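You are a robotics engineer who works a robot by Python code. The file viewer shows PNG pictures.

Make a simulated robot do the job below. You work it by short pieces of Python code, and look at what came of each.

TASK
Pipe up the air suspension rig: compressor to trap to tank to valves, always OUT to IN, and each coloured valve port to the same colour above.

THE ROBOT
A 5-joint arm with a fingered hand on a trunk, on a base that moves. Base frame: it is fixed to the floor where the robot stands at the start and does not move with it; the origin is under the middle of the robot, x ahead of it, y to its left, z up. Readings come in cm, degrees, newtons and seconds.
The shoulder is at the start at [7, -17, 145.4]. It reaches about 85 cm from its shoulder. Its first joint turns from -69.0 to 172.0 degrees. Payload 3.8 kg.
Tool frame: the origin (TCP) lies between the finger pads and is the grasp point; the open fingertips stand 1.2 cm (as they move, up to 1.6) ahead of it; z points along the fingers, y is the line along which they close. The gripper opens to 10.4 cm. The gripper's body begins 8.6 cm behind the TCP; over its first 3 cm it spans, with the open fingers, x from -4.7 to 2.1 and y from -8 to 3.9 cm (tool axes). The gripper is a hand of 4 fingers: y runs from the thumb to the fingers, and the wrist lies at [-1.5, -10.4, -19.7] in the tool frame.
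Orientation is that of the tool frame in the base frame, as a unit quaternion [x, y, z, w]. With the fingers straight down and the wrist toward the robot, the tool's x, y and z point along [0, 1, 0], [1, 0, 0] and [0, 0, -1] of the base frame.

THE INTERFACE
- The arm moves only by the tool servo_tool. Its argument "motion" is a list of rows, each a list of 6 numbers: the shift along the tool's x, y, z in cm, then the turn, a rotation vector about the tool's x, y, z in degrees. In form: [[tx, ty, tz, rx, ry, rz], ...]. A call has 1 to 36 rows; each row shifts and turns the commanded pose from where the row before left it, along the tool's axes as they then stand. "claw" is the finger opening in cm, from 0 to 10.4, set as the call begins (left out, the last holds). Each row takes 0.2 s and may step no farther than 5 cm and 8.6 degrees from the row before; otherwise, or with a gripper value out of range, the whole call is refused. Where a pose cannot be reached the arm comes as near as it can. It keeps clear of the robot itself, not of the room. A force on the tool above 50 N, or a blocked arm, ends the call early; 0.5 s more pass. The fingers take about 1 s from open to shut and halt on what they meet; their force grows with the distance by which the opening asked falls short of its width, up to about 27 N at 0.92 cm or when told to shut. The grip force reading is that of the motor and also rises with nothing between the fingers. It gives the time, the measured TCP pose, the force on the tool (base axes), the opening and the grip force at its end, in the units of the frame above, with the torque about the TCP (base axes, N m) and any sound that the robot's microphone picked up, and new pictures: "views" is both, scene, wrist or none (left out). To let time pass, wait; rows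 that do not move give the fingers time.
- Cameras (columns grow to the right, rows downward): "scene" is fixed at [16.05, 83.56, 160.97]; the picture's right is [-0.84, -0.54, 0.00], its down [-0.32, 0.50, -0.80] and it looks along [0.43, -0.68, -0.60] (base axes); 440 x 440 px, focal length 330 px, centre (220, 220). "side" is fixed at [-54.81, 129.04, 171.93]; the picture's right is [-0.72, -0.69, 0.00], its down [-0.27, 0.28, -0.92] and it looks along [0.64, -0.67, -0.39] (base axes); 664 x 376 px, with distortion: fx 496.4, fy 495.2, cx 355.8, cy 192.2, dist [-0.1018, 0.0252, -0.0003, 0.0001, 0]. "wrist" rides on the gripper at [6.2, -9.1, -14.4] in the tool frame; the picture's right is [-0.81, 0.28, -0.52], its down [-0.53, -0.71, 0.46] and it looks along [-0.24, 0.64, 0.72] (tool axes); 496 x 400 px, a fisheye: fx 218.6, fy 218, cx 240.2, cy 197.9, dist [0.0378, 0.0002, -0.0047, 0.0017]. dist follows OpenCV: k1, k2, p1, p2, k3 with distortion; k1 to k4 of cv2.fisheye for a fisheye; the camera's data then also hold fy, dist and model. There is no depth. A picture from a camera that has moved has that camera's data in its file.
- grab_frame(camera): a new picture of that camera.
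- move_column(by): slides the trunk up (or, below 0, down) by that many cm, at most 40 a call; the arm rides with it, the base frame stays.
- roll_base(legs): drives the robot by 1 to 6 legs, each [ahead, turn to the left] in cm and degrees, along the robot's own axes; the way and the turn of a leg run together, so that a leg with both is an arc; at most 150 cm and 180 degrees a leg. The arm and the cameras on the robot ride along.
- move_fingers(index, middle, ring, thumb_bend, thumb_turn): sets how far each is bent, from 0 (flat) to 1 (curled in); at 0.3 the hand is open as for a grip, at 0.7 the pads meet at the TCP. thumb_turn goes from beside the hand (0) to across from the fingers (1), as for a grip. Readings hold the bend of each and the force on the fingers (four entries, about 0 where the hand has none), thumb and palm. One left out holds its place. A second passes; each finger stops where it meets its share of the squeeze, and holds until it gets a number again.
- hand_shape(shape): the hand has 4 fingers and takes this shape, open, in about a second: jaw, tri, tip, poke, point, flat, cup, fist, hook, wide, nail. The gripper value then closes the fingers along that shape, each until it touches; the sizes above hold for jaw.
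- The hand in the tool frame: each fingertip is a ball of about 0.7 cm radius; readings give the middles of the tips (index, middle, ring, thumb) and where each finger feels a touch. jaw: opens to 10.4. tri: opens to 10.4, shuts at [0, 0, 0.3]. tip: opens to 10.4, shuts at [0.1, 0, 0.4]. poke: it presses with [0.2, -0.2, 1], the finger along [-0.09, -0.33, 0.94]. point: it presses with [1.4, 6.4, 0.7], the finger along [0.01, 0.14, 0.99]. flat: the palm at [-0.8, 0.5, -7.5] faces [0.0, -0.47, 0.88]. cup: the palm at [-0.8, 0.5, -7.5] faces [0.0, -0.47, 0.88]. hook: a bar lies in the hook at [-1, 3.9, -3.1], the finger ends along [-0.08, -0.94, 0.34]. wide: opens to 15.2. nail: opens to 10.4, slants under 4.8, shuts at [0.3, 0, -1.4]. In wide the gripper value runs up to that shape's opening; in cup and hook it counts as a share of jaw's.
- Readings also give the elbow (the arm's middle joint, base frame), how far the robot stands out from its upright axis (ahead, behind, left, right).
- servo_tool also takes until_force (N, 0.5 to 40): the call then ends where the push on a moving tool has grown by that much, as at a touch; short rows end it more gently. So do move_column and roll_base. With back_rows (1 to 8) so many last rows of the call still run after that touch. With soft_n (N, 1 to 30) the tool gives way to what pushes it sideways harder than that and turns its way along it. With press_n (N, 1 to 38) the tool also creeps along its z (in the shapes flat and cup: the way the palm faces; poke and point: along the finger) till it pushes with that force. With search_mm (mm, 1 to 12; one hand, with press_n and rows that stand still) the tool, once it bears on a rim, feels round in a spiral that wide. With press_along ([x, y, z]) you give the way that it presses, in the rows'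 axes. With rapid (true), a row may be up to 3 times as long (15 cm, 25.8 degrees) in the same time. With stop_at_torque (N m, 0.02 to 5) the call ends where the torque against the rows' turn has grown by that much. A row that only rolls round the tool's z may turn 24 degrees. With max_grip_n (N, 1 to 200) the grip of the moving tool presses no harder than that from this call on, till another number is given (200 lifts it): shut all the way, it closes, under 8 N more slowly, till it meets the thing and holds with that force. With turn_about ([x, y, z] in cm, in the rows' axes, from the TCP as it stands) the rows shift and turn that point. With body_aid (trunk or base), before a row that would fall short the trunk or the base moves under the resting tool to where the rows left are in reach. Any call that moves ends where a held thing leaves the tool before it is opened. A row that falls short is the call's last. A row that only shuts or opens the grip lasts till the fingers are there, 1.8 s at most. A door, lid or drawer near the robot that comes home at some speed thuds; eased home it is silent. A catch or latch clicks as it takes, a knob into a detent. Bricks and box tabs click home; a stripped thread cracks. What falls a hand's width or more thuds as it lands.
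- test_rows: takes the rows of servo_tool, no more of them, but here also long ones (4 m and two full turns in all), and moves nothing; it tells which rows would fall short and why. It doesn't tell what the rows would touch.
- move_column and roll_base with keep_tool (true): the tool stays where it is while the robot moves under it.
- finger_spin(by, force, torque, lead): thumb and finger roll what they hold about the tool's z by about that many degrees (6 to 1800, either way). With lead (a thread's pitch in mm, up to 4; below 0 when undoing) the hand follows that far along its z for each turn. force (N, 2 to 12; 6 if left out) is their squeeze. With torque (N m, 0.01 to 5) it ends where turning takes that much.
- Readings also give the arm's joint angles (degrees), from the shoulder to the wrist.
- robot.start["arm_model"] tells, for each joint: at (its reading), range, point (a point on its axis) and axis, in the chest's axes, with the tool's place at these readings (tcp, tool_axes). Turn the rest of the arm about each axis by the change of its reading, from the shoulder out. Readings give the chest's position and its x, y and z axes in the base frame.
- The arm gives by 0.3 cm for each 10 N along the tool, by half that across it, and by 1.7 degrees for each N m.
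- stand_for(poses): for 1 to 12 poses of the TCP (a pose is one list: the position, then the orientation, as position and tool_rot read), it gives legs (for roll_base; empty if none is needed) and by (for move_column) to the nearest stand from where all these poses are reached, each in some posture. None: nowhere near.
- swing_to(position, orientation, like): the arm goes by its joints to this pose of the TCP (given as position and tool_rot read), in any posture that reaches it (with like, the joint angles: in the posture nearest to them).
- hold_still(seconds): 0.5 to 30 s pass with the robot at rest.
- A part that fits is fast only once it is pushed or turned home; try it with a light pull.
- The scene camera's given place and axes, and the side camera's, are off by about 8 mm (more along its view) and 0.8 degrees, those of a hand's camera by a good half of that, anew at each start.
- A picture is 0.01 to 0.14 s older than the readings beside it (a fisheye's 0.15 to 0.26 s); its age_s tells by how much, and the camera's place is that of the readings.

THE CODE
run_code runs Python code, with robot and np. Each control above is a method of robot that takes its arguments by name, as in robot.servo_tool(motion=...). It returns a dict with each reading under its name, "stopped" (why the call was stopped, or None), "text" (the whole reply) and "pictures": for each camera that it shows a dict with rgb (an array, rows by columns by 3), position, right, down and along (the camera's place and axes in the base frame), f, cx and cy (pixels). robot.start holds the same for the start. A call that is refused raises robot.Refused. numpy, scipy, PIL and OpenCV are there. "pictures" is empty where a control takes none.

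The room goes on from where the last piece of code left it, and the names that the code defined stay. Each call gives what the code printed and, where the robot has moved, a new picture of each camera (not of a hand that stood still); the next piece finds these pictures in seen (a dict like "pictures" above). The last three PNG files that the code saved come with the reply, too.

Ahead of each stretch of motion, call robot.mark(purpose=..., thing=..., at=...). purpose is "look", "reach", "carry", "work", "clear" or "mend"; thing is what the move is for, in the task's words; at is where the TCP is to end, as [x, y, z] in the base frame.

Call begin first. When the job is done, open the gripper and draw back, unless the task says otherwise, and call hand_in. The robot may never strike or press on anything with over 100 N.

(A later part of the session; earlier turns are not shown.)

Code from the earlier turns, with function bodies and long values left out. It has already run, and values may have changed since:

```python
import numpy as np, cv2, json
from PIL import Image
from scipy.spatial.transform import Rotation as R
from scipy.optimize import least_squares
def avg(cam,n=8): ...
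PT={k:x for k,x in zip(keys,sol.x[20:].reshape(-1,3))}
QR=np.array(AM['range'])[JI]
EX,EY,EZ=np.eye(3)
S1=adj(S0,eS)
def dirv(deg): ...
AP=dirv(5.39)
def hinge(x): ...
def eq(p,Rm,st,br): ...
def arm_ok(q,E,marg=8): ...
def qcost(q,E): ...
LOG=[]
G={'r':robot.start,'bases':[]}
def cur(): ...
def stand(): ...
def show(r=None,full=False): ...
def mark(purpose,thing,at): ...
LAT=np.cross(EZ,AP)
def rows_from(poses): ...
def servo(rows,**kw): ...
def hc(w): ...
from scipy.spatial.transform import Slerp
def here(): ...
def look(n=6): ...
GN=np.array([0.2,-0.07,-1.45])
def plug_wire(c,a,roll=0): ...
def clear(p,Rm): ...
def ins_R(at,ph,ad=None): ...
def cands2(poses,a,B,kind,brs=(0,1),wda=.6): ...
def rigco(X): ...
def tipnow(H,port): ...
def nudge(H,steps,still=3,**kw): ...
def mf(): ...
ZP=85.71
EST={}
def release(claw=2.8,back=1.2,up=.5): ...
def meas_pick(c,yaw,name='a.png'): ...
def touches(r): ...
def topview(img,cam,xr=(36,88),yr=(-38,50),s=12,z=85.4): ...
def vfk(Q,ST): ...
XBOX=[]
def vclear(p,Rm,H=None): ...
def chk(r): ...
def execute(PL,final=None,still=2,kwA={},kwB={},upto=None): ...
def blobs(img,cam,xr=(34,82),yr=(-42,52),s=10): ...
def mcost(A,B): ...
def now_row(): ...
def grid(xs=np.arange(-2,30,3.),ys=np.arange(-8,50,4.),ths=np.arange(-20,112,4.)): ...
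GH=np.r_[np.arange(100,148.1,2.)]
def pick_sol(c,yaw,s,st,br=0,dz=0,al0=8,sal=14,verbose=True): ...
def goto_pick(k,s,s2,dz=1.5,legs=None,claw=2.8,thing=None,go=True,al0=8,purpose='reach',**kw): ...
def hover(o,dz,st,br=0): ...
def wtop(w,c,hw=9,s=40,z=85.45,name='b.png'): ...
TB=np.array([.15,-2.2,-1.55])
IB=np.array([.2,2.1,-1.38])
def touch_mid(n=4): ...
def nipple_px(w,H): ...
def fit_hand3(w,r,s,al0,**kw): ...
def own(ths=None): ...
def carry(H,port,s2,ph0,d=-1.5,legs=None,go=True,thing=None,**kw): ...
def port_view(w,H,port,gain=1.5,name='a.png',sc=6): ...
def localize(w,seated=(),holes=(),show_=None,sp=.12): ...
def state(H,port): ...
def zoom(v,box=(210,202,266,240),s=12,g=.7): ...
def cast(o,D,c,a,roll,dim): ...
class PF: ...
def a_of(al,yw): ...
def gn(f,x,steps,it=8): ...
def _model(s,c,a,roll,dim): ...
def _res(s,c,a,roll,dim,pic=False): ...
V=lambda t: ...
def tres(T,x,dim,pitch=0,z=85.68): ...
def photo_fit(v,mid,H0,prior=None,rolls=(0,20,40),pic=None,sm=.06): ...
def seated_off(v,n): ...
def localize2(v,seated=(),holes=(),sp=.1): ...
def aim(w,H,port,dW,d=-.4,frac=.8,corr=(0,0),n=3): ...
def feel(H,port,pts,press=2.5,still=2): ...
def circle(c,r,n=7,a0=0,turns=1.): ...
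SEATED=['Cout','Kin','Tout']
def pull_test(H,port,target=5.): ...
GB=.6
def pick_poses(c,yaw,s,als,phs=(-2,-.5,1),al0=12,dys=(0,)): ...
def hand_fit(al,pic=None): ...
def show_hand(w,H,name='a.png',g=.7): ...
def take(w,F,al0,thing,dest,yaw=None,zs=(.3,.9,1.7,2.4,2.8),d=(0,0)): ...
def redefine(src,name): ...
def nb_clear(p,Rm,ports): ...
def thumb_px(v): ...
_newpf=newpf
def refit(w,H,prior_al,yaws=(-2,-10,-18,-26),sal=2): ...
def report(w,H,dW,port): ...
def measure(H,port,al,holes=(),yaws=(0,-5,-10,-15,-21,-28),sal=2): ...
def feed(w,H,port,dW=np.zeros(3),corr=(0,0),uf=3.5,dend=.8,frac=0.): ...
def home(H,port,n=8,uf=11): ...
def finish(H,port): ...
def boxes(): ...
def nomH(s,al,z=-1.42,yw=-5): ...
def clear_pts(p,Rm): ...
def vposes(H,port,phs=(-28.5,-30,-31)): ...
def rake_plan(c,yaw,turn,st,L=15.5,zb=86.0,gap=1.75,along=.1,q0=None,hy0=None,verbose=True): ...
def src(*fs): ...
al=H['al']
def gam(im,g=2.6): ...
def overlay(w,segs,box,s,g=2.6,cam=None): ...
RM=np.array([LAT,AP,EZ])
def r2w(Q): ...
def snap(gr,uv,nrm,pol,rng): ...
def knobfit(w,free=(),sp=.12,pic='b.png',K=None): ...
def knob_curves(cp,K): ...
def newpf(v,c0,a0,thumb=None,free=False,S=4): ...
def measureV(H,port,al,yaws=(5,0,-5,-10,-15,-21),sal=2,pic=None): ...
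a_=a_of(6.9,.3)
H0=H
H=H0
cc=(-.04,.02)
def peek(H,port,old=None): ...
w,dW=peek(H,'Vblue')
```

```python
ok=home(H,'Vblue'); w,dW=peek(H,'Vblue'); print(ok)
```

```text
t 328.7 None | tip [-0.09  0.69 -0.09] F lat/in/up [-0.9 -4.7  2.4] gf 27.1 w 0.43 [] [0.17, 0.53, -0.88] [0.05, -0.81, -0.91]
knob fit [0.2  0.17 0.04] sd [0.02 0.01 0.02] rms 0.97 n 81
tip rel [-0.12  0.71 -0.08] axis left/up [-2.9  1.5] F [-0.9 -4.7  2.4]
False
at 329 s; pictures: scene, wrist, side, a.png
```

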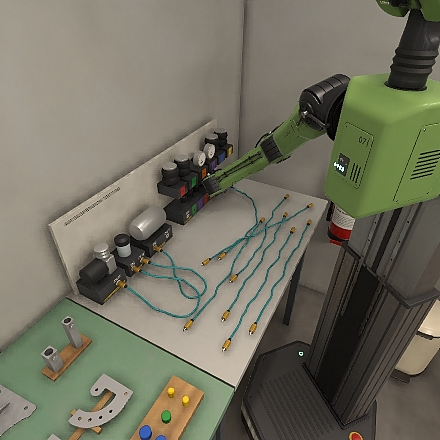

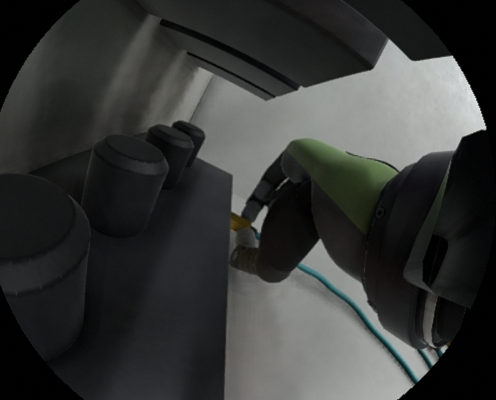

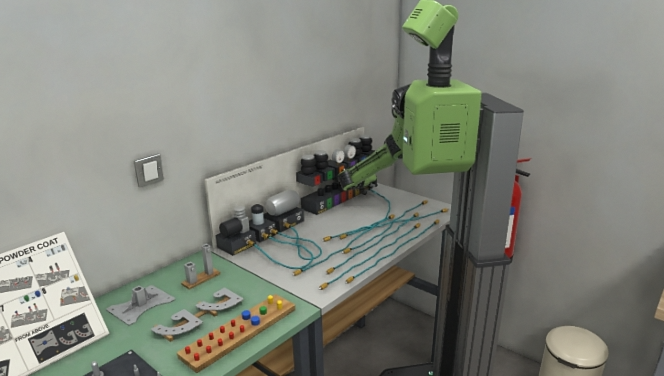

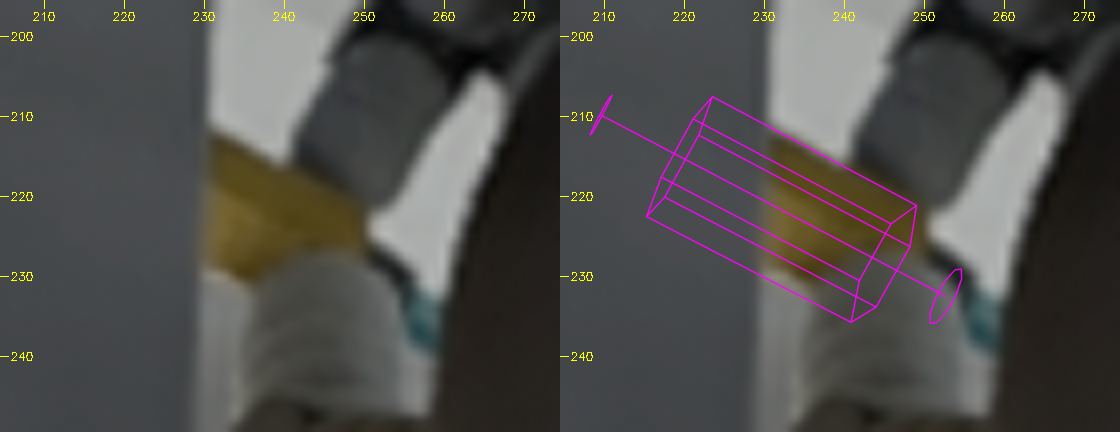

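```python
print(LOG[-1]['text']); print(LOG[-2]['text'][:600])
for r in LOG[-30:]:
    if any('snap' in l or 'sound' in l or 'heard' in l for l in r['text'].split('\n')): print(r['time_s'],[l for l in r['text'].split('\n') if 'snap' in l or 'sound' in l or 'heard' in l or 'row' in l or 'mean force' in l])
```

```text
time_s: 328.7
position: [82.47, -23.56, 86.58]
tool_rot: [0.963, 0.032, 0.075, 0.258]
force: [-5.8, -0.4, 3.2]
mean force: [-4.58, -1.32, 2.45]
wrist_torque: [0.01, -0.05, 0.05]
grip_width: 0.43
grasp_force: 27.1
shape: nail
bend: [0.75, 1.0, 1.0, 0.5, 1.0]
finger forces: [29.2, 0.0, 0.1, 0.1, 27.0, 0.0]
fingertips: [[0.3, 0.89, -1.27], [-0.83, -0.19, -5.94], [-2.57, -0.43, -6.57], [0.08, -1.25, -1.47]]
touch: [[0.17, 0.53, -0.88], -, -, [0.05, -0.81, -0.91]]
joint angles: [-18.2, 48.3, 0.0, 57.0, 0.0, -87.9, 137.8]
elbow: [56.69, -11.51, 116.3]
joints allow a turn about the tool's z of: [0.0, 0.0]
a touch in row 8; it went on from row 9
trunk travel left (down, up): [-83.8, 10.2]
robot x, y, heading: [20.22, 10.42, 55.1]
stands out: [27.2, 27.2, 30.9, 72.6]
chest position: [20.25, 10.55, 138.6]
chest axes: [[0.5741, 0.8188, 0.0008], [-0.8188, 0.5741, -0.0005], [-0.0009, -0.0004, 1.0]]
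time_s: 326.2
position: [82.18, -23.5, 86.74]
tool_rot: [0.962, 0.031, 0.075, 0.26]
force: [-2.4, -0.5, 0.5]
mean force: [-8.14, -0.39, -0.76]
wrist_torque: [0.01, -0.03, 0.03]
grip_width: 0.4
grasp_force: 27.8
shape: nail
bend: [0.75, 1.0, 1.0, 0.5, 1.0]
finger forces: [25.7, 0.0, 0.0, 0.1, 26.5, 0.0]
fingertips: [[0.3, 0.89, -1.27], [-0.83, -0.19, -5.94], [-2.57, -0.43, -6.57], [0.22, -1.23, -1.5]]
touch: [[0.25, 0.29, -0.79], -, -, [0.18, -0.88, -0.91]]
joint angles: [-18.6, 48.3, 0.0, 57.6, 0.0, -88.4, 138.2]
elbow: [56.51, -11.63, 116.25]
joints allow a turn about the tool's z of: [0.0, 0
283.6 ['mean force: [-16.86, -2.06, 0.08]', 'heard: snap']
at 329 s; pictures: none, as the robot has not moved
```

```python
ok=home(H,'Vblue',n=10,uf=16); w,dW=peek(H,'Vblue'); print(ok,[l for l in LOG[-1]['text'].split('\n') if 'row' in l or 'force' in l])
```

```text
t 331.3 None | tip [-0.17  1.26  0.02] F lat/in/up [  2.4 -19.5   1.2] gf 27.3 w 0.43 ['heard: snap'] [0.15, 0.4, -0.94] [0.11, -0.79, -1.01]
knob fit [0.35 0.1  0.12] sd [0.03 0.01 0.02] rms 0.89 n 75
tip rel [-0.04  1.14  0.17] axis left/up [-3.4  1.3] F [  2.4 -19.5   1.2]
True ['force: [-19.9, 0.4, 0.4]', 'mean force: [-19.67, 0.67, 1.22]', 'grasp_force: 27.3', 'finger forces: [29.6, 0.0, 0.1, 0.0, 31.1, 0.1]']
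at 331 s; pictures: scene, wrist, side, a.png
```

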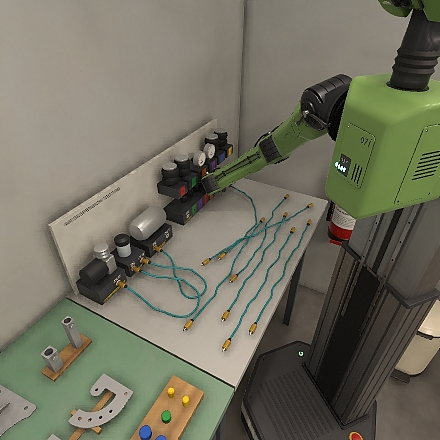

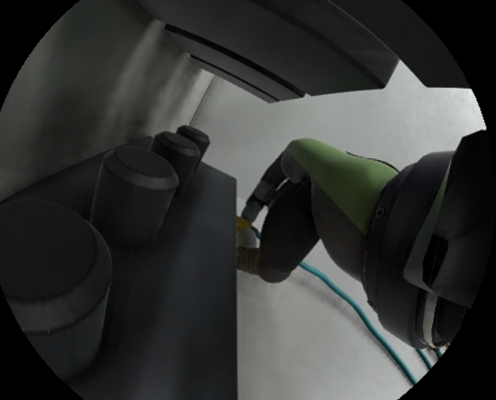

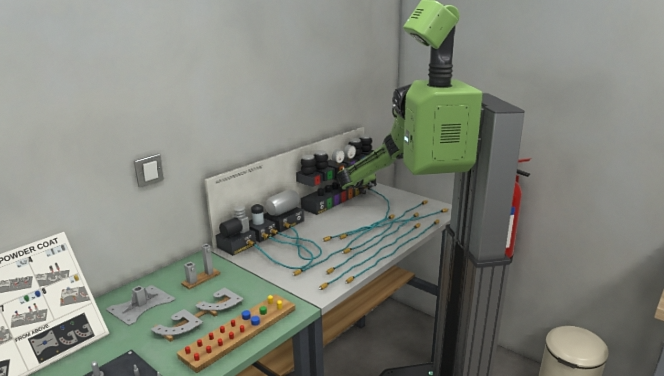

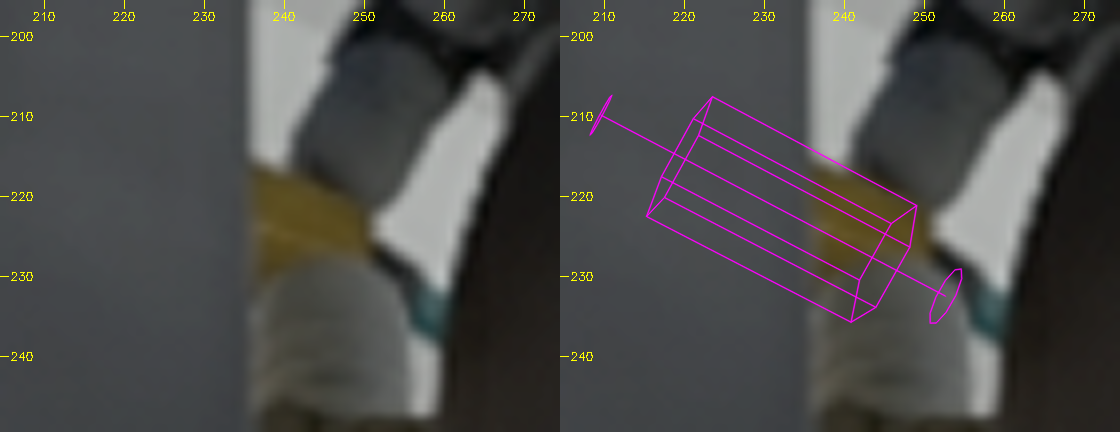

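```python
def finish(H,port,**kw):
    f_=pull_test(H,port)
    if f_<2.5 and tipnow(H,port)[1]>.3: nudge(H,[(0,-.15,0),(0,-.3,0)],still=2); state(H,port); f_=mf()[1]
    if f_>2.5:
        mark('clear','plug in '+port,cur()[0]-1.2*AP+.5*EZ); release(**kw); show(); SEATED.append(port); return True
print(finish(H,'Vblue',claw=2.4,back=1.4,up=.3)); HOSE={'3':'blue'}
sc=avg('scene',8); Image.fromarray(topview(sc,S1,xr=(34,92),yr=(-42,52),s=11)).save('a.png'); print([tuple(float(v) for v in b) for b in blobs(sc,S1)])
```

```text
t 332.8 None | tip [0.19 0.68 0.46] F lat/in/up [-0.   9.1 -0.7] gf 27.3 w 0.37 [] [0.14, 0.43, -0.91] [0.3, -0.9, -0.88]
t 336.0 stop None p [ 80.65 -23.57  87.  ] F [-0.4, 0.3, 0.5] T [-0.03, -0.03, 0.01] w 2.43 gf 0.1 q [-22.1  48.2  62.5 -92.2 140.1] st [ 20.3   10.48  54.96 138.6 ] fkerr [ 0.2   0.1  -0.09] [ 0.06 -0.08  0.03]
   > joints allow a turn about the tool's z of: [0.0, 0.0]
True
[(80.56, 31.02, 5.1), (81.12, 23.92, 4.3), (80.32, 35.01, 6.0), (79.59, 42.91, 7.1), (78.78, 46.52, 1.4), (63.65, 20.2, 4.3), (60.71, 14.74, 3.9), (58.84, -10.63, 2.6), (57.83, -31.36, 3.1), (53.7, 42.55, 3.9), (52.86, -18.75, 2.5), (52.29, 21.35, 3.6), (47.08, -30.29, 4.0), (46.94, 34.52, 3.8), (46.63, -11.29, 3.2), (43.25, -19.17, 3.0), (41.92, 41.89, 3.7), (38.61, 33.95, 3.8), (34.78, -21.23, 8.9)]
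at 336 s; pictures: scene, wrist, side, a.png
```

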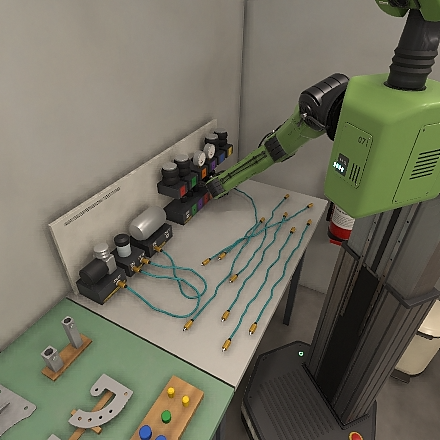

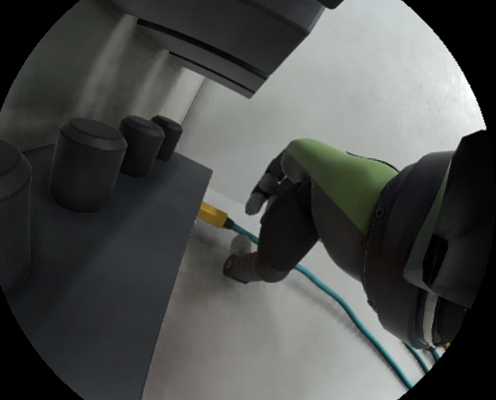

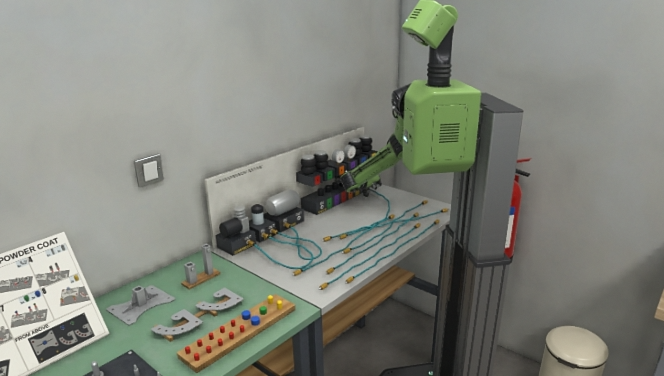

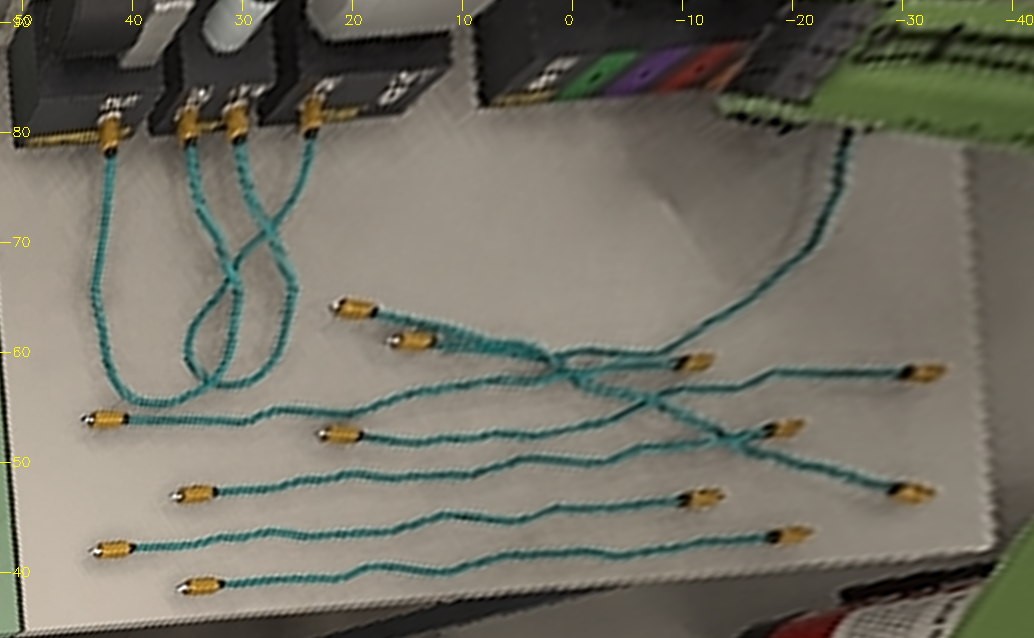

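```python
Bg=grid(xs=np.arange(0,30,3.),ys=np.arange(2,50,4.),ths=np.arange(-40,90,5.))
for c in (np.array([62.,-9,ZP]),np.array([52.,-16,ZP])):
  for yw in(-40,-50,-60,-70,-80):
    C=cands2(pick_poses(c,yw,1,als=(-5,0,5,10,15,20),phs=(-.5,),al0=10),dirv(yw),Bg,'pick',brs=(0,))
    if not len(C): print(c,yw,'none'); continue
    st=stand(); d=np.hypot(C[:,0]-st[0],C[:,1]-st[1]); ok=C[:,7]<6
    print(c[:2],yw,'best',np.round(C[C[:,7].argmin(),:13],0)); 
    if ok.any(): print('      nearest',np.round(C[ok][np.lexsort((C[ok,7],np.round(d[ok])))[0],:13],0))
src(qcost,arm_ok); print(QR,GH[[0,-1]])
```

```text
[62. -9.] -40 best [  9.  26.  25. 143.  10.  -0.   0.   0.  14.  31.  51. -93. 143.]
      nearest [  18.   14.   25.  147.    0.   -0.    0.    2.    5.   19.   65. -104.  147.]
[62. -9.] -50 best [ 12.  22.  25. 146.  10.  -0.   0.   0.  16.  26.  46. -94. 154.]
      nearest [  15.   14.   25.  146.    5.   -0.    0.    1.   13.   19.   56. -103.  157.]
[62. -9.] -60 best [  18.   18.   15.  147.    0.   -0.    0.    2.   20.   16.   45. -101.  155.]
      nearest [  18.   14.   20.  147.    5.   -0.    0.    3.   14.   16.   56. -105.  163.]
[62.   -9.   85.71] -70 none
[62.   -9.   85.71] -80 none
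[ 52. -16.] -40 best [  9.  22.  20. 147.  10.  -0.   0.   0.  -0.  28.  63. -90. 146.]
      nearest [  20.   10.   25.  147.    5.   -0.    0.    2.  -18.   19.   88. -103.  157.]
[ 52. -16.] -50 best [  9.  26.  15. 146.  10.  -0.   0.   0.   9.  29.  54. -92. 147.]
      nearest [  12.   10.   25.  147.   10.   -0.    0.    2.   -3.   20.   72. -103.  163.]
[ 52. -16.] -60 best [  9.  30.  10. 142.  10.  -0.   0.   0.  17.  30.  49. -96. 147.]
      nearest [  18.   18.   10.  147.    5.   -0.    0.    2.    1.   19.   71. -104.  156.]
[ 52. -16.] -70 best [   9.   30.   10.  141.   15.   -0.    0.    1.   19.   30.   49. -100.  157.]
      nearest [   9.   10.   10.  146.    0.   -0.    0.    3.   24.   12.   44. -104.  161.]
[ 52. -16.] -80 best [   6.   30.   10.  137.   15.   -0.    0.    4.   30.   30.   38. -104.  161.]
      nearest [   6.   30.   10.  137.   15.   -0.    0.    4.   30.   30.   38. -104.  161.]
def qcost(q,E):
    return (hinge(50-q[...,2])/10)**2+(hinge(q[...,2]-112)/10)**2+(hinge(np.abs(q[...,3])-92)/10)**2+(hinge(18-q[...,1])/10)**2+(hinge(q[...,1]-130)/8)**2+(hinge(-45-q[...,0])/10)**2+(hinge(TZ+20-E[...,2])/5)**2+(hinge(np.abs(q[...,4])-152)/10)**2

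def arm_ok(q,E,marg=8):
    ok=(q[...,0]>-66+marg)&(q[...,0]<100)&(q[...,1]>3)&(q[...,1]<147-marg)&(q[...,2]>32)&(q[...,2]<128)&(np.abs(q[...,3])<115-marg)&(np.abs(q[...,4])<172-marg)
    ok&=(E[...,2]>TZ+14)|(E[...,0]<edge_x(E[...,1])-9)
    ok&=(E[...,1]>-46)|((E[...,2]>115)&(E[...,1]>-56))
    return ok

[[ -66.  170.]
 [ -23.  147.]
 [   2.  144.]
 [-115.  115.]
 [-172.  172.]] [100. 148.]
at 336 s; pictures: none, as the robot has not moved
```

```python
import time
t0=time.time()
Bg=grid(xs=np.arange(-2,28,3.),ys=np.arange(2,50,4.),ths=np.arange(-30,50,5.)); print(len(Bg))
RE={'4R':(np.array([59.,-10.8,ZP]),-78),'6R':(np.array([58.05,-31.55,ZP]),-84),'7R':(np.array([53.1,-18.9,ZP]),-80),'8R':(np.array([46.77,-11.58,ZP]),-85),'9R':(np.array([43.4,-19.56,ZP]),-85),'5R':(np.array([47.3,-30.66,ZP]),-108)}
CP_={}
for k,(c,yw) in RE.items():
  for dy in (0,8,16,24):
    C=cands2(pick_poses(c,yw+dy,1,als=(0,5,10,15,20),phs=(-.5,),al0=10),dirv(yw+dy),Bg,'pick',brs=(0,)); CP_[k,dy]=C
    if not len(C): print(k,dy,'none'); continue
    st=stand(); d=np.hypot(C[:,0]-st[0],C[:,1]-st[1]); ok=C[:,7]<5
    print(k,dy,'best',np.round(C[C[:,7].argmin(),[0,1,2,3,4,7,8,9,10,11,12]]).astype(int),'' if not ok.any() else np.round(C[ok][np.lexsort((C[ok,7],np.round(d[ok]/2)))[0],[0,1,2,3,4,7,8,9,10,11,12]]).astype(int))
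print(time.time()-t0)
```

```text
1169
4R 0 none
4R 8 best [  10   26   15  141   10    3   28   25   38 -101  159] [  10   26   15  141   10    3   28   25   38 -101  159]
4R 16 best [  13   22   15  145    5    1   21   21   44 -100  155] [  13   18   20  146   10    2   16   21   51 -102  163]
4R 24 best [ 10  26  20 144  10   0  18  28  44 -94 151] [  13   10   25  148    5    2   15   17   51 -101  161]
6R 0 best [  22   14    0  144   10    2   24   23   42 -100  162] [  19   10    0  144    5    4   30   19   33 -100  160]
6R 8 best [ 25  10   0 148   5   1  16  19  49 -99 157] [ 20  10   5 145  10   1  18  22  47 -99 161]
6R 16 best [ 22  14   5 145  10   0  13  26  52 -96 153] [ 20  10   5 146   5   1  17  23  47 -97 151]
6R 24 best [ 22  10  10 148  10   0   5  25  58 -94 154] [ 20  10  10 146  10   0   7  26  57 -96 153]
7R 0 best [  13   22    5  144   10    3   23   22   43 -102  163] [  16   14    0  147    0    3   23   12   43 -102  162]
7R 8 best [  13   22    5  144    5    1   22   22   43 -100  154] [  16   18    5  146    5    2   15   18   53 -103  158]
7R 16 best [ 10  26  10 143  10   0  19  28  46 -97 150] [  16   14   10  146    5    2    7   18   64 -106  158]
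7R 24 best [ 10  22  15 146  10   0  13  27  48 -91 151] [  22   14   15  146   10    3  -11   21   83 -104  162]
8R 0 none
8R 8 best [  7  34   5 143  10   2  25  26  38 -97 157] [ 10  26   0 147   0   2  24  16  38 -98 156]
8R 16 best [  7  34  10 145  15   1  15  28  47 -94 159] [   7   26   10  145   10    2   13   22   55 -102  161]
8R 24 best [  4  34  10 143  10   0  17  29  49 -96 148] [   7   22   15  146   10    2    6   21   64 -103  161]
9R 0 best [ 13  22  -5 148   5   2  18  17  46 -99 161] [ 13  22  -5 148   5   2  18  17  46 -99 161]
9R 8 best [ 10  22   0 148   5   1  17  19  46 -97 157] [  13   22   -5  148    0    1   16   17   49 -100  152]
9R 16 best [  7  26   5 145  10   0  14  26  50 -96 154] [  16   18    5  147   10    3   -6   20   77 -105  163]
9R 24 best [  7  30   5 145  10   0  12  29  52 -92 146] [  16   18    5  148    5    1   -6   20   76 -102  154]
5R 0 none
5R 8 none
5R 16 best [ 22  14 -15 148   0   2  23  15  40 -98 157] [ 22  14 -15 148   0   2  23  15  40 -98 157]
5R 24 best [ 19  14 -10 147   0   1  21  18  43 -99 153] [ 19  14 -10 147   0   1  21  18  43 -99 153]
2.8024868965148926
at 336 s; pictures: none, as the robot has not moved
```

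```python
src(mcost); t0=time.time()
Hn=nomH(1,7,z=-1.2,yw=-2)
Bp=grid(xs=np.arange(5,27,2.),ys=np.arange(6,36,2.),ths=np.arange(-20,36,4.)); Bi=grid(xs=np.arange(5,27,2.),ys=np.arange(6,36,2.),ths=np.arange(24,96,4.))
def pickC(c,yw,B,dys=(0,6,12,18),sk=9.,als=(2,6,10,14,18)):
    Cs=[]
    for dy in dys:
        C=cands2(pick_poses(c,yw+dy,1,als=als,phs=(-.5,),al0=10),dirv(yw+dy),B,'pick',brs=(0,))
        if len(C): C[:,7]+=(dy/sk)**2; C[:,13]=dy; Cs.append(C)
    return np.vstack(Cs)
PK={k:pickC(*RE[k],Bp) for k in RE}
VI={n:cands2(vposes(Hn,n,phs=(-29,-31)),AP,Bi,'ins',brs=(0,),wda=1.) for n in('Vyellow','Vorange','Vred','Vpurple')}
for n,C in VI.items(): print(n,len(C),np.round(C[C[:,7].argmin()],1))
for n in('Vpurple','Vgreen','Vin'):
    print(n,[(ph,round(min(clear(PT[n]+d*AP-ins_R(Hn['a'],ph)@Hn['tip'],ins_R(Hn['a'],ph))[0] for d in(-1,0,1.2)),1)) for ph in range(-36,16,4)])
print(time.time()-t0)
```

```text
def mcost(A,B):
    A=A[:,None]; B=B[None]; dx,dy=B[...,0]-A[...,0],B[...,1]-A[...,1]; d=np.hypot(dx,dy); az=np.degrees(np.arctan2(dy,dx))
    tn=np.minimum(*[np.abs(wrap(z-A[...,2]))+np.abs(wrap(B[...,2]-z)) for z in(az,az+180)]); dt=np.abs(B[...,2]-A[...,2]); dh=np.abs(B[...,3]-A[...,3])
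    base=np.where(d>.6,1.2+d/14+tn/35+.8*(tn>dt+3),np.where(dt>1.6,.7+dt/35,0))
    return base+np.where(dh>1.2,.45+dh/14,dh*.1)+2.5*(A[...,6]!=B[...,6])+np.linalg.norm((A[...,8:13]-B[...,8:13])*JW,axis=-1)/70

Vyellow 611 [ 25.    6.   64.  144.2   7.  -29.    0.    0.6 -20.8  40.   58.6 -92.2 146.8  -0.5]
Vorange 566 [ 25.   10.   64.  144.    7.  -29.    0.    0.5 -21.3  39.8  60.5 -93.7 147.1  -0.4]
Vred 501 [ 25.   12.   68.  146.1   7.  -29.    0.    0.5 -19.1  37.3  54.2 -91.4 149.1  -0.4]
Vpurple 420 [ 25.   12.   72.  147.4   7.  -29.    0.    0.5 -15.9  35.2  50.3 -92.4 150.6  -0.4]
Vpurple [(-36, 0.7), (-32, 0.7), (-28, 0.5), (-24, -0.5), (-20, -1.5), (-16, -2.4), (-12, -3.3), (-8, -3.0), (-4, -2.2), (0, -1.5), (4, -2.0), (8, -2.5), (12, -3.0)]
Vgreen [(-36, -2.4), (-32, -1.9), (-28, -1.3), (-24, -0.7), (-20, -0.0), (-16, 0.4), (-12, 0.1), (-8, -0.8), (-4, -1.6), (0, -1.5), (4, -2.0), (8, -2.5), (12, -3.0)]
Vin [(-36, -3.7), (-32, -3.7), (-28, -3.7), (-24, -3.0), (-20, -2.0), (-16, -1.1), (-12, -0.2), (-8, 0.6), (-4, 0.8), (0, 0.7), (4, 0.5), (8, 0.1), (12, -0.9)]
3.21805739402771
at 336 s; pictures: none, as the robot has not moved
```

```python
def rposes(H,port,phs,ph0): return [(PT[port]+.4*AP-Rm@H['tip'],Rm,H.get('al',0),ph,((ph-ph0)/2.)**2) for ph in phs for Rm in [ins_R(H['a'],ph)]]
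VI['Vgreen']=cands2(rposes(Hn,'Vgreen',(-15,-16),-15.5),AP,Bi,'ins',brs=(0,),wda=1.); VI['Vin']=cands2(rposes(Hn,'Vin',(-6,-4,-2,0),-3),AP,Bi,'ins',brs=(0,),wda=1.)
order=[('4R','Vyellow'),('6R','Vorange'),('7R','Vred'),('5R','Vpurple'),('8R','Vgreen'),('9R','Vin')]
Cs=[]
for k,n in order: Cs+=[PK[k],VI[n]]
print([len(C) for C in Cs])
def seq2(Cs,thr=7.,keep=700):
    prev=now_row(); acc=np.zeros(1); back=[]
    for C in Cs:
        C=C[C[:,7]<max(thr,C[:,7].min()+3)]; best=np.full(len(C),np.inf); arg=np.zeros(len(C),int)
        for i in range(0,len(C),1500):
            M=acc[:,None]+mcost(prev,C[i:i+1500]); arg[i:i+1500]=M.argmin(0); best[i:i+1500]=M.min(0)
        best+=C[:,7]; k=np.argsort(best)[:keep]; back.append((C[k],arg[k])); prev,acc=C[k],best[k]
    j=0; out=[]
    for C,arg in back[::-1]: out.append(C[j]); j=arg[j]
    out=np.array(out[::-1]); print('total %.1f'%acc[0]); print(np.round(out,1)); return out
SQ=seq2(Cs,keep=2500)
```

```text
[89, 611, 354, 566, 289, 501, 14, 420, 89, 410, 241, 702]
total 85.2
[[  13.    10.    20.   147.     2.    -0.5    0.     6.6   20.7   14.1   45.7 -102.5  161.3   18. ]
 [  21.    16.    56.   140.6    7.   -29.     0.     1.6  -18.9   46.9   53.   -82.8  138.8   -1.1]
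 [  21.    16.     4.   143.2   14.    -0.5    0.     1.9   18.4   26.8   46.8  -98.9  160.3    6. ]
 [  21.    16.    60.   142.2    7.   -29.     0.     1.3  -18.1   44.4   52.4  -85.4  141.3   -1. ]
 [  17.    16.     0.   146.7    2.    -0.5    0.     2.8   20.1   13.9   47.6 -103.7  161.6    0. ]
 [  21.    16.    64.   143.6    7.   -29.     0.     1.1  -16.6   42.    50.9  -87.6  143.4   -0.9]
 [  21.    16.   -16.   145.3    2.    -0.5    0.     4.5   25.4   16.2   40.9 -102.2  159.    12. ]
 [  21.    16.    68.   144.9    7.   -29.     0.     1.1  -14.3   39.8   48.2  -89.2  145.2   -0.9]
 [  11.    24.     0.   146.6    2.    -0.5    0.     3.    19.2   14.5   48.9 -104.   160.4    6. ]
 [  13.    24.    52.   139.8    7.   -15.     0.     2.8    2.    45.2   50.6  -83.8  125.8   -1.6]
 [  13.    24.    -8.   146.3    2.    -0.5    0.     1.6   21.2   17.3   44.7 -101.2  156.2    0. ]
 [  13.    24.    44.   141.1    7.    -2.     0.     1.8   12.1   38.3   53.7  -83.3  119.    -1.2]]
at 336 s; pictures: none, as the robot has not moved
```

```python
def cmap(C,col=7,lim=9):
    xs=np.unique(np.round(C[:,0])); ys=np.unique(np.round(C[:,1])); print('   y',' '.join('%4d'%y for y in ys))
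    for x in xs:
        print('%4d'%x,' '.join('%4.1f'%C[k][C[k,7].argmin(),col] if k.any() and C[k,7].min()<lim else '    ' for y in ys for k in [(np.round(C[:,0])==x)&(np.round(C[:,1])==y)]))
cmap(VI['Vyellow'])
Bq=grid(xs=np.arange(3,24,2.),ys=np.arange(6,34,2.),ths=np.arange(0,36,2.))
for dy in(10,14,18):
    C=cands2(pick_poses(RE['4R'][0],-78+dy,1,als=(0,3,6,9,12,15,18),phs=(-.5,),al0=9),dirv(-78+dy),Bq,'pick',brs=(0,)); print(dy); cmap(C)
```

```text
y    6    8   10   12   14   16   18   20   22   24   26   28   30   32   34
   5                                                                           
   7                                                                           
   9                                                                           
  11  7.5  7.3  7.8  8.2  8.7                                                  
  13  5.2  5.2  5.5  5.9  6.1  6.7  7.3  7.8  8.7                              
  15  3.6  3.8  3.8  4.2  4.4  4.7  5.2  5.6                                   
  17  2.5  2.7  2.7  2.9  3.1  3.3  3.6                                        
  19  1.8  1.8  1.9  2.0  2.2  2.3                                             
  20            1.5                                                            
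  21  1.3  1.2  1.3  1.3  1.4  1.6                                             
  23  0.8  0.8  0.9  0.9  1.0                                                  
  25  0.6  0.6  0.6  0.6                                                       
10
   y   14   16   18   20   22   24   26   28   30   32
   3                                          3.6     
   5                                3.9  3.5  3.4     
   7                                3.2       2.6  2.9
   9                           2.8  3.4  2.3  2.6     
  11                      2.6  3.1  2.1               
  13       3.2       2.4  2.8  2.0                    
  15  3.3            2.3                              
  17            2.4                                   
14
   y   12   14   16   18   20   22   24   26   28   30   32
   3                                3.2       2.8  3.3  2.5
   5                           2.9  3.1  2.6  2.4  2.2  2.5
   7                      2.7  3.2  2.4  2.3  1.9  1.9  1.7
   9                 2.6       2.2  2.4  1.6  1.9  1.4     
  11  3.3            2.5  2.1  1.9  1.6  1.5               
  13  3.1       2.3  2.7  1.6  2.4  1.3                    
  15       2.4       1.7  2.0                              
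  17            2.7                                        
18
   y   10   12   14   16   18   20   22   24   26   28   30   32
   3                      2.9  3.1  2.5  2.3  2.1  1.9  2.0  1.8
   5                 2.8  3.1  2.2  2.3  1.8  1.8  1.6  1.4  1.6
   7            2.8  2.8  2.3  2.3  1.6  1.9  1.3  1.3  1.1  1.0
   9  3.2       2.4  3.5  1.8  1.8  1.4  1.2  1.3  0.9  1.0     
  11  3.6  2.6  2.5  1.8  2.0  1.3  1.6  0.9  0.9               
  13       2.1       1.5  1.6  1.1  1.0  1.0                    
  15            1.8       1.1  1.6                              
  17                 2.1
at 336 s; pictures: none, as the robot has not moved
```

```python
XBOX[:]=[np.array([[53,140,-60,30,60,99.],[-120,-49,-90,30,40,200]])]
Bq=np.array([(x,y,t) for x in(13,14,15) for y in(14.5,15.5) for t in np.arange(4,28,1.)])
C=pickC(*RE['4R'],Bq,dys=(8,10,12,14),sk=12); C=C[np.argsort(C[:,7])]; print(np.round(C[:8],1))
EST['4R']=(np.array([58.9,-10.75,ZP]),-78+11)
s2=np.r_[C[0,:4]]
PL=goto_pick('4R',1,s2,dz=1.8,claw=2.2,go=False,al0=8,tab=5)
```

```text
[[  15.    15.5   15.   147.6    2.    -0.5    0.     3.4   21.2   15.3   42.9  -99.9  159.5   14. ]
 [  15.    15.5   14.   147.3    2.    -0.5    0.     3.5   22.3   14.8   42.1 -100.4  160.6   12. ]
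 [  14.    15.5   15.   146.4    2.    -0.5    0.     3.6   22.    15.7   44.2 -102.   159.    14. ]
 [  14.    15.5   14.   146.1    2.    -0.5    0.     3.6   23.3   15.1   43.3 -102.5  160.2   12. ]
 [  14.    15.5   18.   147.2    6.    -0.5    0.     3.7   19.3   17.    45.3 -100.2  163.2   14. ]
 [  15.    15.5   13.   147.     2.    -0.5    0.     3.7   23.6   14.2   41.  -100.8  161.7   10. ]
 [  13.    15.5   18.   146.1    6.    -0.5    0.     3.8   20.3   17.4   46.1 -102.   162.6   14. ]
 [  15.    14.5   15.   146.5    2.    -0.5    0.     3.9   19.7   14.7   48.1 -103.7  160.2   14. ]]
al 4.1 s*ph -0.5 dyaw -0.1 cost 0.0 [  21.   15.   42. -100.  163.]
cost 76 legs [[0.0, -98.42], [-7.3, 0.0], [0.0, 58.45]] qt [ -13.   31.   80. -106.  164.]
[[  78  -21   96    1    9  -64  -57  -24   46   67  -94  150]
 [  75  -16   94    4    7  -52  -59  -23   41   74  -98  162]
 [  74   -9   92    4    6  -45  -63  -18   36   78 -102  165]
 [  72   -3   91    5    5  -39  -68  -13   31   80 -106  164]
 [  65  -18   91   10    5  -57  -68  -13   31   80 -106  164]
 [  40  -39   91    8    5  -93  -68  -13   31   80 -106  164]
 [   5  -41   91    3    5 -131  -68  -13   31   80 -106  164]
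 [  15  -38   91    8    5 -115  -68  -13   31   80 -106  164]
 [  46  -28   91   17    5  -79  -68  -13   31   80 -106  164]
 [  49  -26   91   19    5  -75  -70   -7   30   77 -106  164]
 [  55  -22   91   19    6  -67  -73    4   27   71 -108  164]
 [  59  -17   91   14    6  -62  -77   13   22   63 -109  165]]
at 336 s; pictures: none, as the robot has not moved
```

```python
Bq=np.array([(x,y,t) for x in(10,11,12) for y in(12.5,13.5) for t in np.arange(4,28,1.)])
C=pickC(*RE['4R'],Bq,dys=(10,12,14),sk=12,als=(2,4,6,8,10)); C=C[np.argsort(C[:,7])]; print(np.round(C[:8],1))
EST['4R']=(np.array([58.9,-10.75,ZP]),-78+C[0,13])
s2=np.r_[C[0,:4]]
PL=goto_pick('4R',1,s2,dz=1.8,claw=2.2,go=False,al0=8,tab=5,verbose=2); print(np.round(vfk(PL['A'],stand())[0],1))
```

```text
[[  11.    13.5   18.   144.4    4.    -0.5    0.     4.4   24.5   16.5   44.  -104.4  161.6   14. ]
 [  11.    13.5   17.   144.     4.    -0.5    0.     4.6   25.7   15.9   43.3 -105.1  162.7   12. ]
 [  11.    13.5   17.   145.     2.    -0.5    0.     4.6   27.    15.9   39.1 -102.2  159.8   14. ]
 [  10.    13.5   20.   144.6    6.    -0.5    0.     4.6   25.1   17.7   41.5 -102.6  163.2   14. ]
 [  12.    13.5   16.   144.1    2.    -0.5    0.     4.6   23.8   15.3   46.9 -106.6  159.9   14. ]
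 [  11.    12.5   17.   144.2    2.    -0.5    0.     4.7   25.9   15.2   43.2 -105.3  160.5   14. ]
 [  11.    12.5   19.   145.8    4.    -0.5    0.     4.8   25.7   16.    39.1 -100.9  162.7   14. ]
 [  12.    12.5   15.   145.     2.    -0.5    0.     4.9   27.5   13.6   39.3 -103.4  163.4   10. ]]
al 4.1 s*ph -0.5 dyaw -0.1 cost 0.0 [  24.   16.   45. -105.  162.]
cost 89 legs [[0.0, -72.96], [-9.78, 0.0], [0.0, 35.99]] qt [ -13.   35.   85. -106.  164.]
[[  79.   -21.6   93.5   -0.3    6.2  -65.7  -56.8  -23.8   46.9   66.5  -94.1  147.9]
 [  76.6  -18.1   92.5    2.4    5.4  -53.3  -56.6  -25.3   44.    74.2  -97.9  160.7]
 [  75.6  -10.9   91.6    3.1    5.   -43.5  -60.   -20.6   40.1   80.4 -102.5  164.6]
 [  75.1   -2.1   91.1    3.5    5.   -30.   -65.3  -13.4   35.    84.8 -106.3  164.4]
 [  70.3  -15.2   91.1    6.6    5.   -44.1  -65.3  -13.4   35.    84.8 -106.3  164.4]
 [  53.8  -34.7   91.1    9.8    5.   -70.5  -65.3  -13.4   35.    84.8 -106.3  164.4]
 [  30.2  -44.9   91.1    2.9    5.   -96.8  -65.3  -13.4   35.    84.8 -106.3  164.4]
 [  23.2  -41.4   91.1    7.1    5.   -94.4  -65.3  -13.4   35.    84.8 -106.3  164.4]
 [  47.2  -29.5   91.1   15.3    5.   -66.9  -65.3  -13.4   35.    84.8 -106.3  164.4]
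 [  50.6  -27.6   91.2   17.     5.3  -61.9  -66.2   -7.1   33.3   81.6 -106.8  164.3]
 [  56.9  -23.2   91.6   19.1    5.8  -51.4  -68.3    5.    29.5   74.3 -107.4  164.4]
 [  61.   -17.9   91.4   14.7    5.6  -44.5  -72.6   15.6   24.7   65.2 -108.4  164.6]]
[[ 80.5 -23.7  87.1]
 [ 79.2 -22.4  86.5]
 [ 77.9 -20.9  85.9]
 [ 76.9 -18.8  85.4]
 [ 76.2 -15.5  84.8]
 [ 75.9 -11.5  84.4]
 [ 75.7  -7.1  84.1]
 [ 75.4  -2.5  83.9]]
at 336 s; pictures: none, as the robot has not moved
```

```python
def back_out(n=4.):
    """extra cost: leave a port straight back for the first n cm"""
    c0=(lambda p,Rm:p+Rm@GN)(*here())
    def f(c,Rm,d,Q):
        e=c-c0; wgt=np.exp(-(d[:,0]/n)**2); wgt[len(c)//2:]=0
        return np.r_[wgt*(e@LAT)*2.5,wgt*hinge(-.25*(e@AP)-e[:,2])*2]
    return f
PL=goto_pick('4R',1,s2,dz=1.8,claw=2.2,go=False,al0=8,tab=4.5,verbose=2,colfirst=False,extra=back_out(),m=8,sr=(.5,.7),stb=(.6,.9))
p_,R_=vfk(PL['A'],stand()); cr,ct=vclear(p_,R_); print(np.round(np.c_[p_+R_@GN,cr.min(1),ct.min(1)],1))
p_,R_=vfk(PL['B'],PL['st1']); cr,ct=vclear(p_,R_); print(np.round(np.c_[p_+R_@GN,cr.min(1),ct.min(1)],1))
```

```text
al 4.1 s*ph -0.5 dyaw -0.1 cost 0.0 [  24.   16.   45. -105.  162.]
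cost 110 legs [[0.0, -72.96], [-9.78, 0.0], [0.0, 35.99]] qt [ -20.   40.  101. -108.  163.]
[[  79.1  -22.8   89.3    1.8    1.7  -80.6  -55.6  -26.7   49.3   68.6  -95.3  133.2]
 [  77.2  -20.2   91.4    2.9    3.8  -83.3  -53.8  -31.9   50.8   80.9 -103.2  129.6]
 [  77.   -13.2   91.8    3.1    4.5  -65.1  -60.4  -29.6   49.3   91.2 -107.7  139.9]
 [  76.6   -4.3   90.9    4.     4.4  -28.6  -64.4  -23.2   43.8   98.1 -108.1  155.4]
 [  75.9    0.3   96.2    5.6   10.2  -11.3  -62.7  -19.7   39.9  100.6 -107.7  163.2]
 [  65.6  -23.3   96.2   13.4   10.2  -37.6  -62.7  -19.7   39.9  100.6 -107.7  163.2]
 [  45.9  -39.9   96.2    5.5   10.2  -64.   -62.7  -19.7   39.9  100.6 -107.7  163.2]
 [  22.2  -44.1   96.2    4.4   10.2  -84.2  -62.7  -19.7   39.9  100.6 -107.7  163.2]
 [  37.4  -36.5   96.2    9.6   10.2  -63.1  -62.7  -19.7   39.9  100.6 -107.7  163.2]
 [  49.3  -28.1   96.2   15.8   10.2  -48.2  -62.7  -19.7   39.9  100.6 -107.7  163.2]
 [  54.2  -25.1   94.4   18.7    8.7  -43.   -63.8   -7.4   34.4   90.9 -107.4  163.7]
 [  58.4  -21.4   92.9   18.9    7.1  -39.3  -66.6    4.2   29.2   80.1 -107.5  164.3]
 [  61.   -16.7   91.3   15.     5.5  -38.7  -72.6   14.6   23.9   67.6 -108.3  164.3]]
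[[ 80.4 -22.8  88.3   1.1   0.8]
 [ 79.1 -22.8  89.3   1.8   1.7]
 [ 77.9 -22.2  90.4   2.6   2.7]
 [ 77.2 -20.2  91.4   2.9   3.8]
 [ 77.  -17.1  91.9   2.9   4.4]
 [ 77.  -13.2  91.8   3.1   4.5]
 [ 76.9  -8.9  91.4   3.3   4.5]
 [ 76.6  -4.3  90.9   4.    4.4]
 [ 75.9   0.3  90.3   5.2   4.4]]
[[ 49.3 -28.1  96.2  15.8  10.2]
 [ 51.8 -26.6  95.2  17.2   9.5]
 [ 54.2 -25.1  94.4  18.7   8.7]
 [ 56.4 -23.3  93.6  20.4   7.9]
 [ 58.4 -21.4  92.9  18.9   7.1]
 [ 60.  -19.2  92.2  16.8   6.4]
 [ 61.  -16.7  91.3  15.    5.5]
 [ 60.7 -13.8  89.9  13.3   4.1]
 [ 58.6 -10.2  87.5  13.    1.8]]
at 336 s; pictures: none, as the robot has not moved
```

```python
def pickfin(k,dz,al0):
    c_,y_=EST[k]
    return lambda stn: hover(pick_sol(c_,y_,1,stn,al0=al0),dz,stn)
mark('reach','right end of the fourth hose',np.r_[EST['4R'][0][:2],86.1])
execute(PL,pickfin('4R',1.8,8),kwA=dict(claw=2.2),kwB=dict(claw=2.2))
w,F=meas_pick(EST['4R'][0],-78); wtop(w,F['c'],hw=10,s=36);
```

```text
rows 14 clear [1.09 0.81] every row is in reach
al 4.5 s*ph -0.5 dyaw -0.0 cost 0.0 [  24.   17.   45. -105.  162.]
rows 13 clear [12.92  1.75] every row is in reach
t 350.7 stop None p [ 58.77 -10.03  85.94] F [-0.8, -0.3, 0.2] T [-0.01, 0.01, 0.0] w 2.23 gf 0.1 q [  22.1   16.9   51.6 -109.5  162.7] st [ 11.04  13.48  18.17 144.37] fkerr [ 0.07  0.12 -0.05] [ 0.09 -0.02 -0.12]
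   > mean force: [-0.09, -0.32, -0.16]
   > joints allow a turn about the tool's z of: [0.0, 0.0]
ff [0.1, 0.0, 0.0, 0.0, 0.0, 0.0] tips [[0.29, 1.74, -1.42], [-0.92, -0.43, -4.64], [-2.56, -0.66, -5.5], [0.35, -1.82, -1.56]] bend [0.72, 0.93, 0.95, 0.5, 1.0]
plug [ 58.79 -10.85  85.71] moved [-0.11 -0.1   0.  ] yaw -80.1 inl 0.75
at 351 s; pictures: scene, wrist, side, a.png, b.png
```

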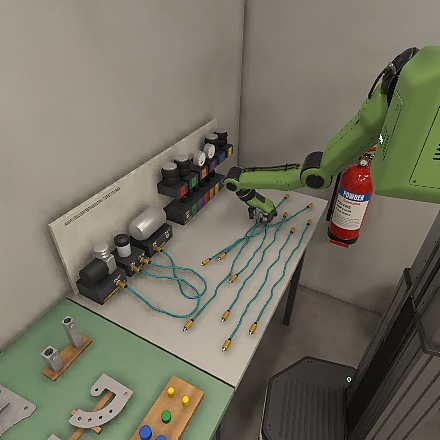

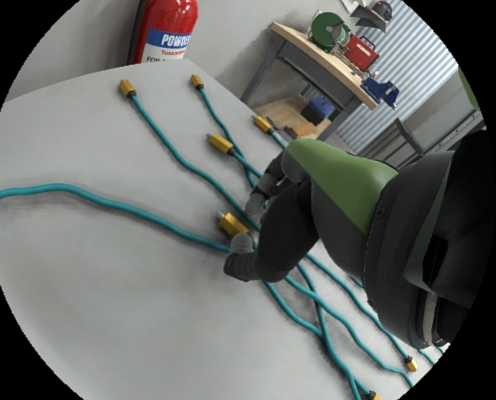

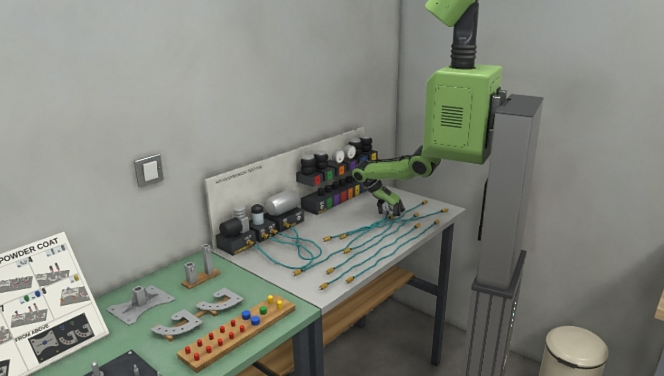

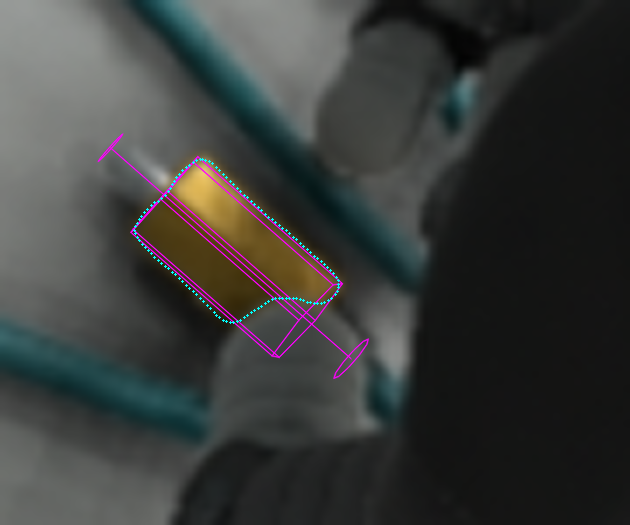

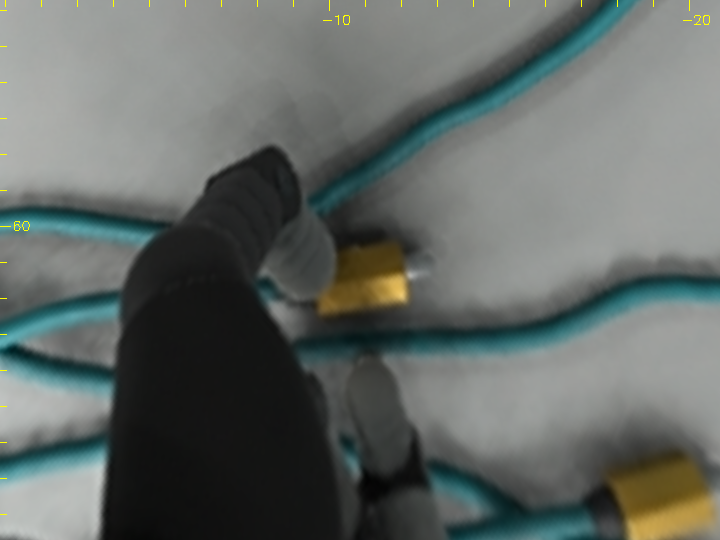

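```python
def grasp_path(w,F,yaw,al0,gb=.6,slide=0.,side=0.,verbose=True):
    p0,R0=here(); st=stand(); c0=p0+R0@GN; off=c0-(w['tp']+w['tR']@GN); off[2]=0
    g=F['c']+off-gb*dirv(F['yaw']); o=pick_sol(g+GB*dirv(yaw),yaw,1,st,0,al0=al0); tg=o['p']+o['R']@GN; q0=eq(p0,R0,st,0)[1]; a=dirv(F['yaw']); h=c0[2]-tg[2]
    if slide:
        s=tg+slide*a+side*dirv(F['yaw']+90); cs=[c0+(s-c0)*[u,u,0]-EZ*v*(h-.15) for u,v in((.3,.08),(.7,.25),(.95,.5),(1,.8),(.97,1))]+[s+(tg-s)*u+EZ*z for u,z in((.25,.13),(.55,.12),(.85,.08),(1,0))]
    else:
        us=np.linspace(0,1,6 if h>.9 else 4)[1:]; us=.35*us+.65*np.sin(us*np.pi/2); cs=[c0+(tg-c0)*np.array([min(1,u*1.6)]*2+[u]) for u in us]
    n=len(cs); Q=[]
    for i,c_ in enumerate(cs):
        u=min(1,(i+1)/(min(n,5)*.8)); R_=Slerp([0,1],R.from_matrix([R0,o['R']]))(u).as_matrix()
        def f(q):
            p,Rm=vfk(q,st); return np.r_[(p[0]+Rm[0]@GN-c_)/.02,np.degrees(R.from_matrix(R_.T@Rm[0]).as_rotvec())*[1.5,.4,.8],hinge(4-np.minimum(q-QR[:,0],QR[:,1]-q))*2]
        Q.append(least_squares(f,o['q'],x_scale=10).x)
    Q[-1]=o['q']; Q=np.array(Q); p,Rm=vfk(Q,st)
    if verbose: print(np.round(np.c_[p+Rm@GN,(p+Rm@IB),(p+Rm@TB),Q],1))
    return o,[(p0,R0)]+list(zip(p,Rm))
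def take2(w,F,yaw,al0,thing,dest,gb=.6,slide=0.,side=0.,zs=(.3,.9,1.7,2.4,2.8),d=(0,0),press=2.5):
    o,poses=grasp_path(w,F,yaw,al0,gb,slide,side,False); mark('reach',thing,o['p'])
    servo(rows_from(poses)); dn=[float(x) for x in o['R'].T@(-EZ)]
    servo([[0]*6],press_n=press,press_along=dn); print('down',G['r']['force'],touches(G['r']),(lambda p,Rm:p+Rm@GN)(*here()))
    servo([[0]*6]*2,claw=0,max_grip_n=10,press_n=press,press_along=dn); gs()
    return o
def gs():
    r=G['r']; t=touches(r); print('t',r['time_s'],'w',r['grip_width'],'gf',r['grasp_force'],'touch',t[0],t[3],'F',np.round(mf(),1),'tips',r['fingertips'][0],r['fingertips'][3])
IB=np.array([.29,1.74,-1.42]); TB=np.array([.35,-1.82,-1.56])
o,poses=grasp_path(w,F,-66,6,gb=.45,slide=2.4,side=.1)
```

```text
al 5.8 s*ph -0.5 dyaw -0.0 cost 0.0 [  24.   17.   44. -105.  164.]
[[  58.9  -10.9   87.3   57.4  -11.8   87.3   60.6  -10.3   87.4   22.5   17.5   50.3 -108.5  162.8]
 [  59.1  -12.    87.    57.5  -12.8   87.    60.7  -11.3   87.1   22.9   18.2   48.3 -107.   162.7]
 [  59.2  -12.6   86.6   57.6  -13.5   86.6   60.8  -12.    86.8   23.6   18.7   46.  -105.4  162.7]
 [  59.2  -12.8   86.2   57.6  -13.6   86.2   60.9  -12.2   86.3   24.4   18.6   43.5 -103.8  163. ]
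 [  59.2  -12.7   85.9   57.6  -13.5   85.9   60.8  -12.1   86.    24.9   18.5   42.1 -102.9  162.9]
 [  59.1  -12.2   85.8   57.5  -13.    85.8   60.7  -11.6   86.    24.7   18.1   42.8 -103.4  163.3]
 [  58.9  -11.5   85.8   57.3  -12.3   85.8   60.6  -10.9   85.9   24.4   17.5   43.7 -104.1  163.7]
 [  58.8  -10.8   85.8   57.1  -11.6   85.8   60.4  -10.2   85.9   24.2   16.9   44.4 -104.6  164.1]
 [  58.7  -10.4   85.7   57.1  -11.2   85.7   60.3   -9.8   85.8   24.2   16.6   44.4 -104.7  164.3]]
at 351 s; pictures: none, as the robot has not moved
```

```python
o=take2(w,F,-66,6,'right end of the fourth hose','the yellow valve port',gb=.45,slide=2.4,side=.1)
w=look(8); Image.fromarray(cv2.resize(gam(w['rgb'][170:280,190:300],1.4),None,fx=8,fy=8,interpolation=cv2.INTER_CUBIC)).save('a.png')
```

```text
al 5.8 s*ph -0.5 dyaw -0.0 cost 0.0 [  24.   17.   44. -105.  164.]
down [2.1, -4.6, 6.8] [None, None, None, None] [ 58.7  -10.6   86.11]
t 354.9 w 0.82 gf 9.3 touch [0.34, 0.53, -0.95] [0.05, -0.86, -1.02] F [-0.6 -0.8  2.6] tips [0.49, 0.96, -1.41] [0.24, -1.39, -1.55]
at 355 s; pictures: scene, wrist, side, a.png
```

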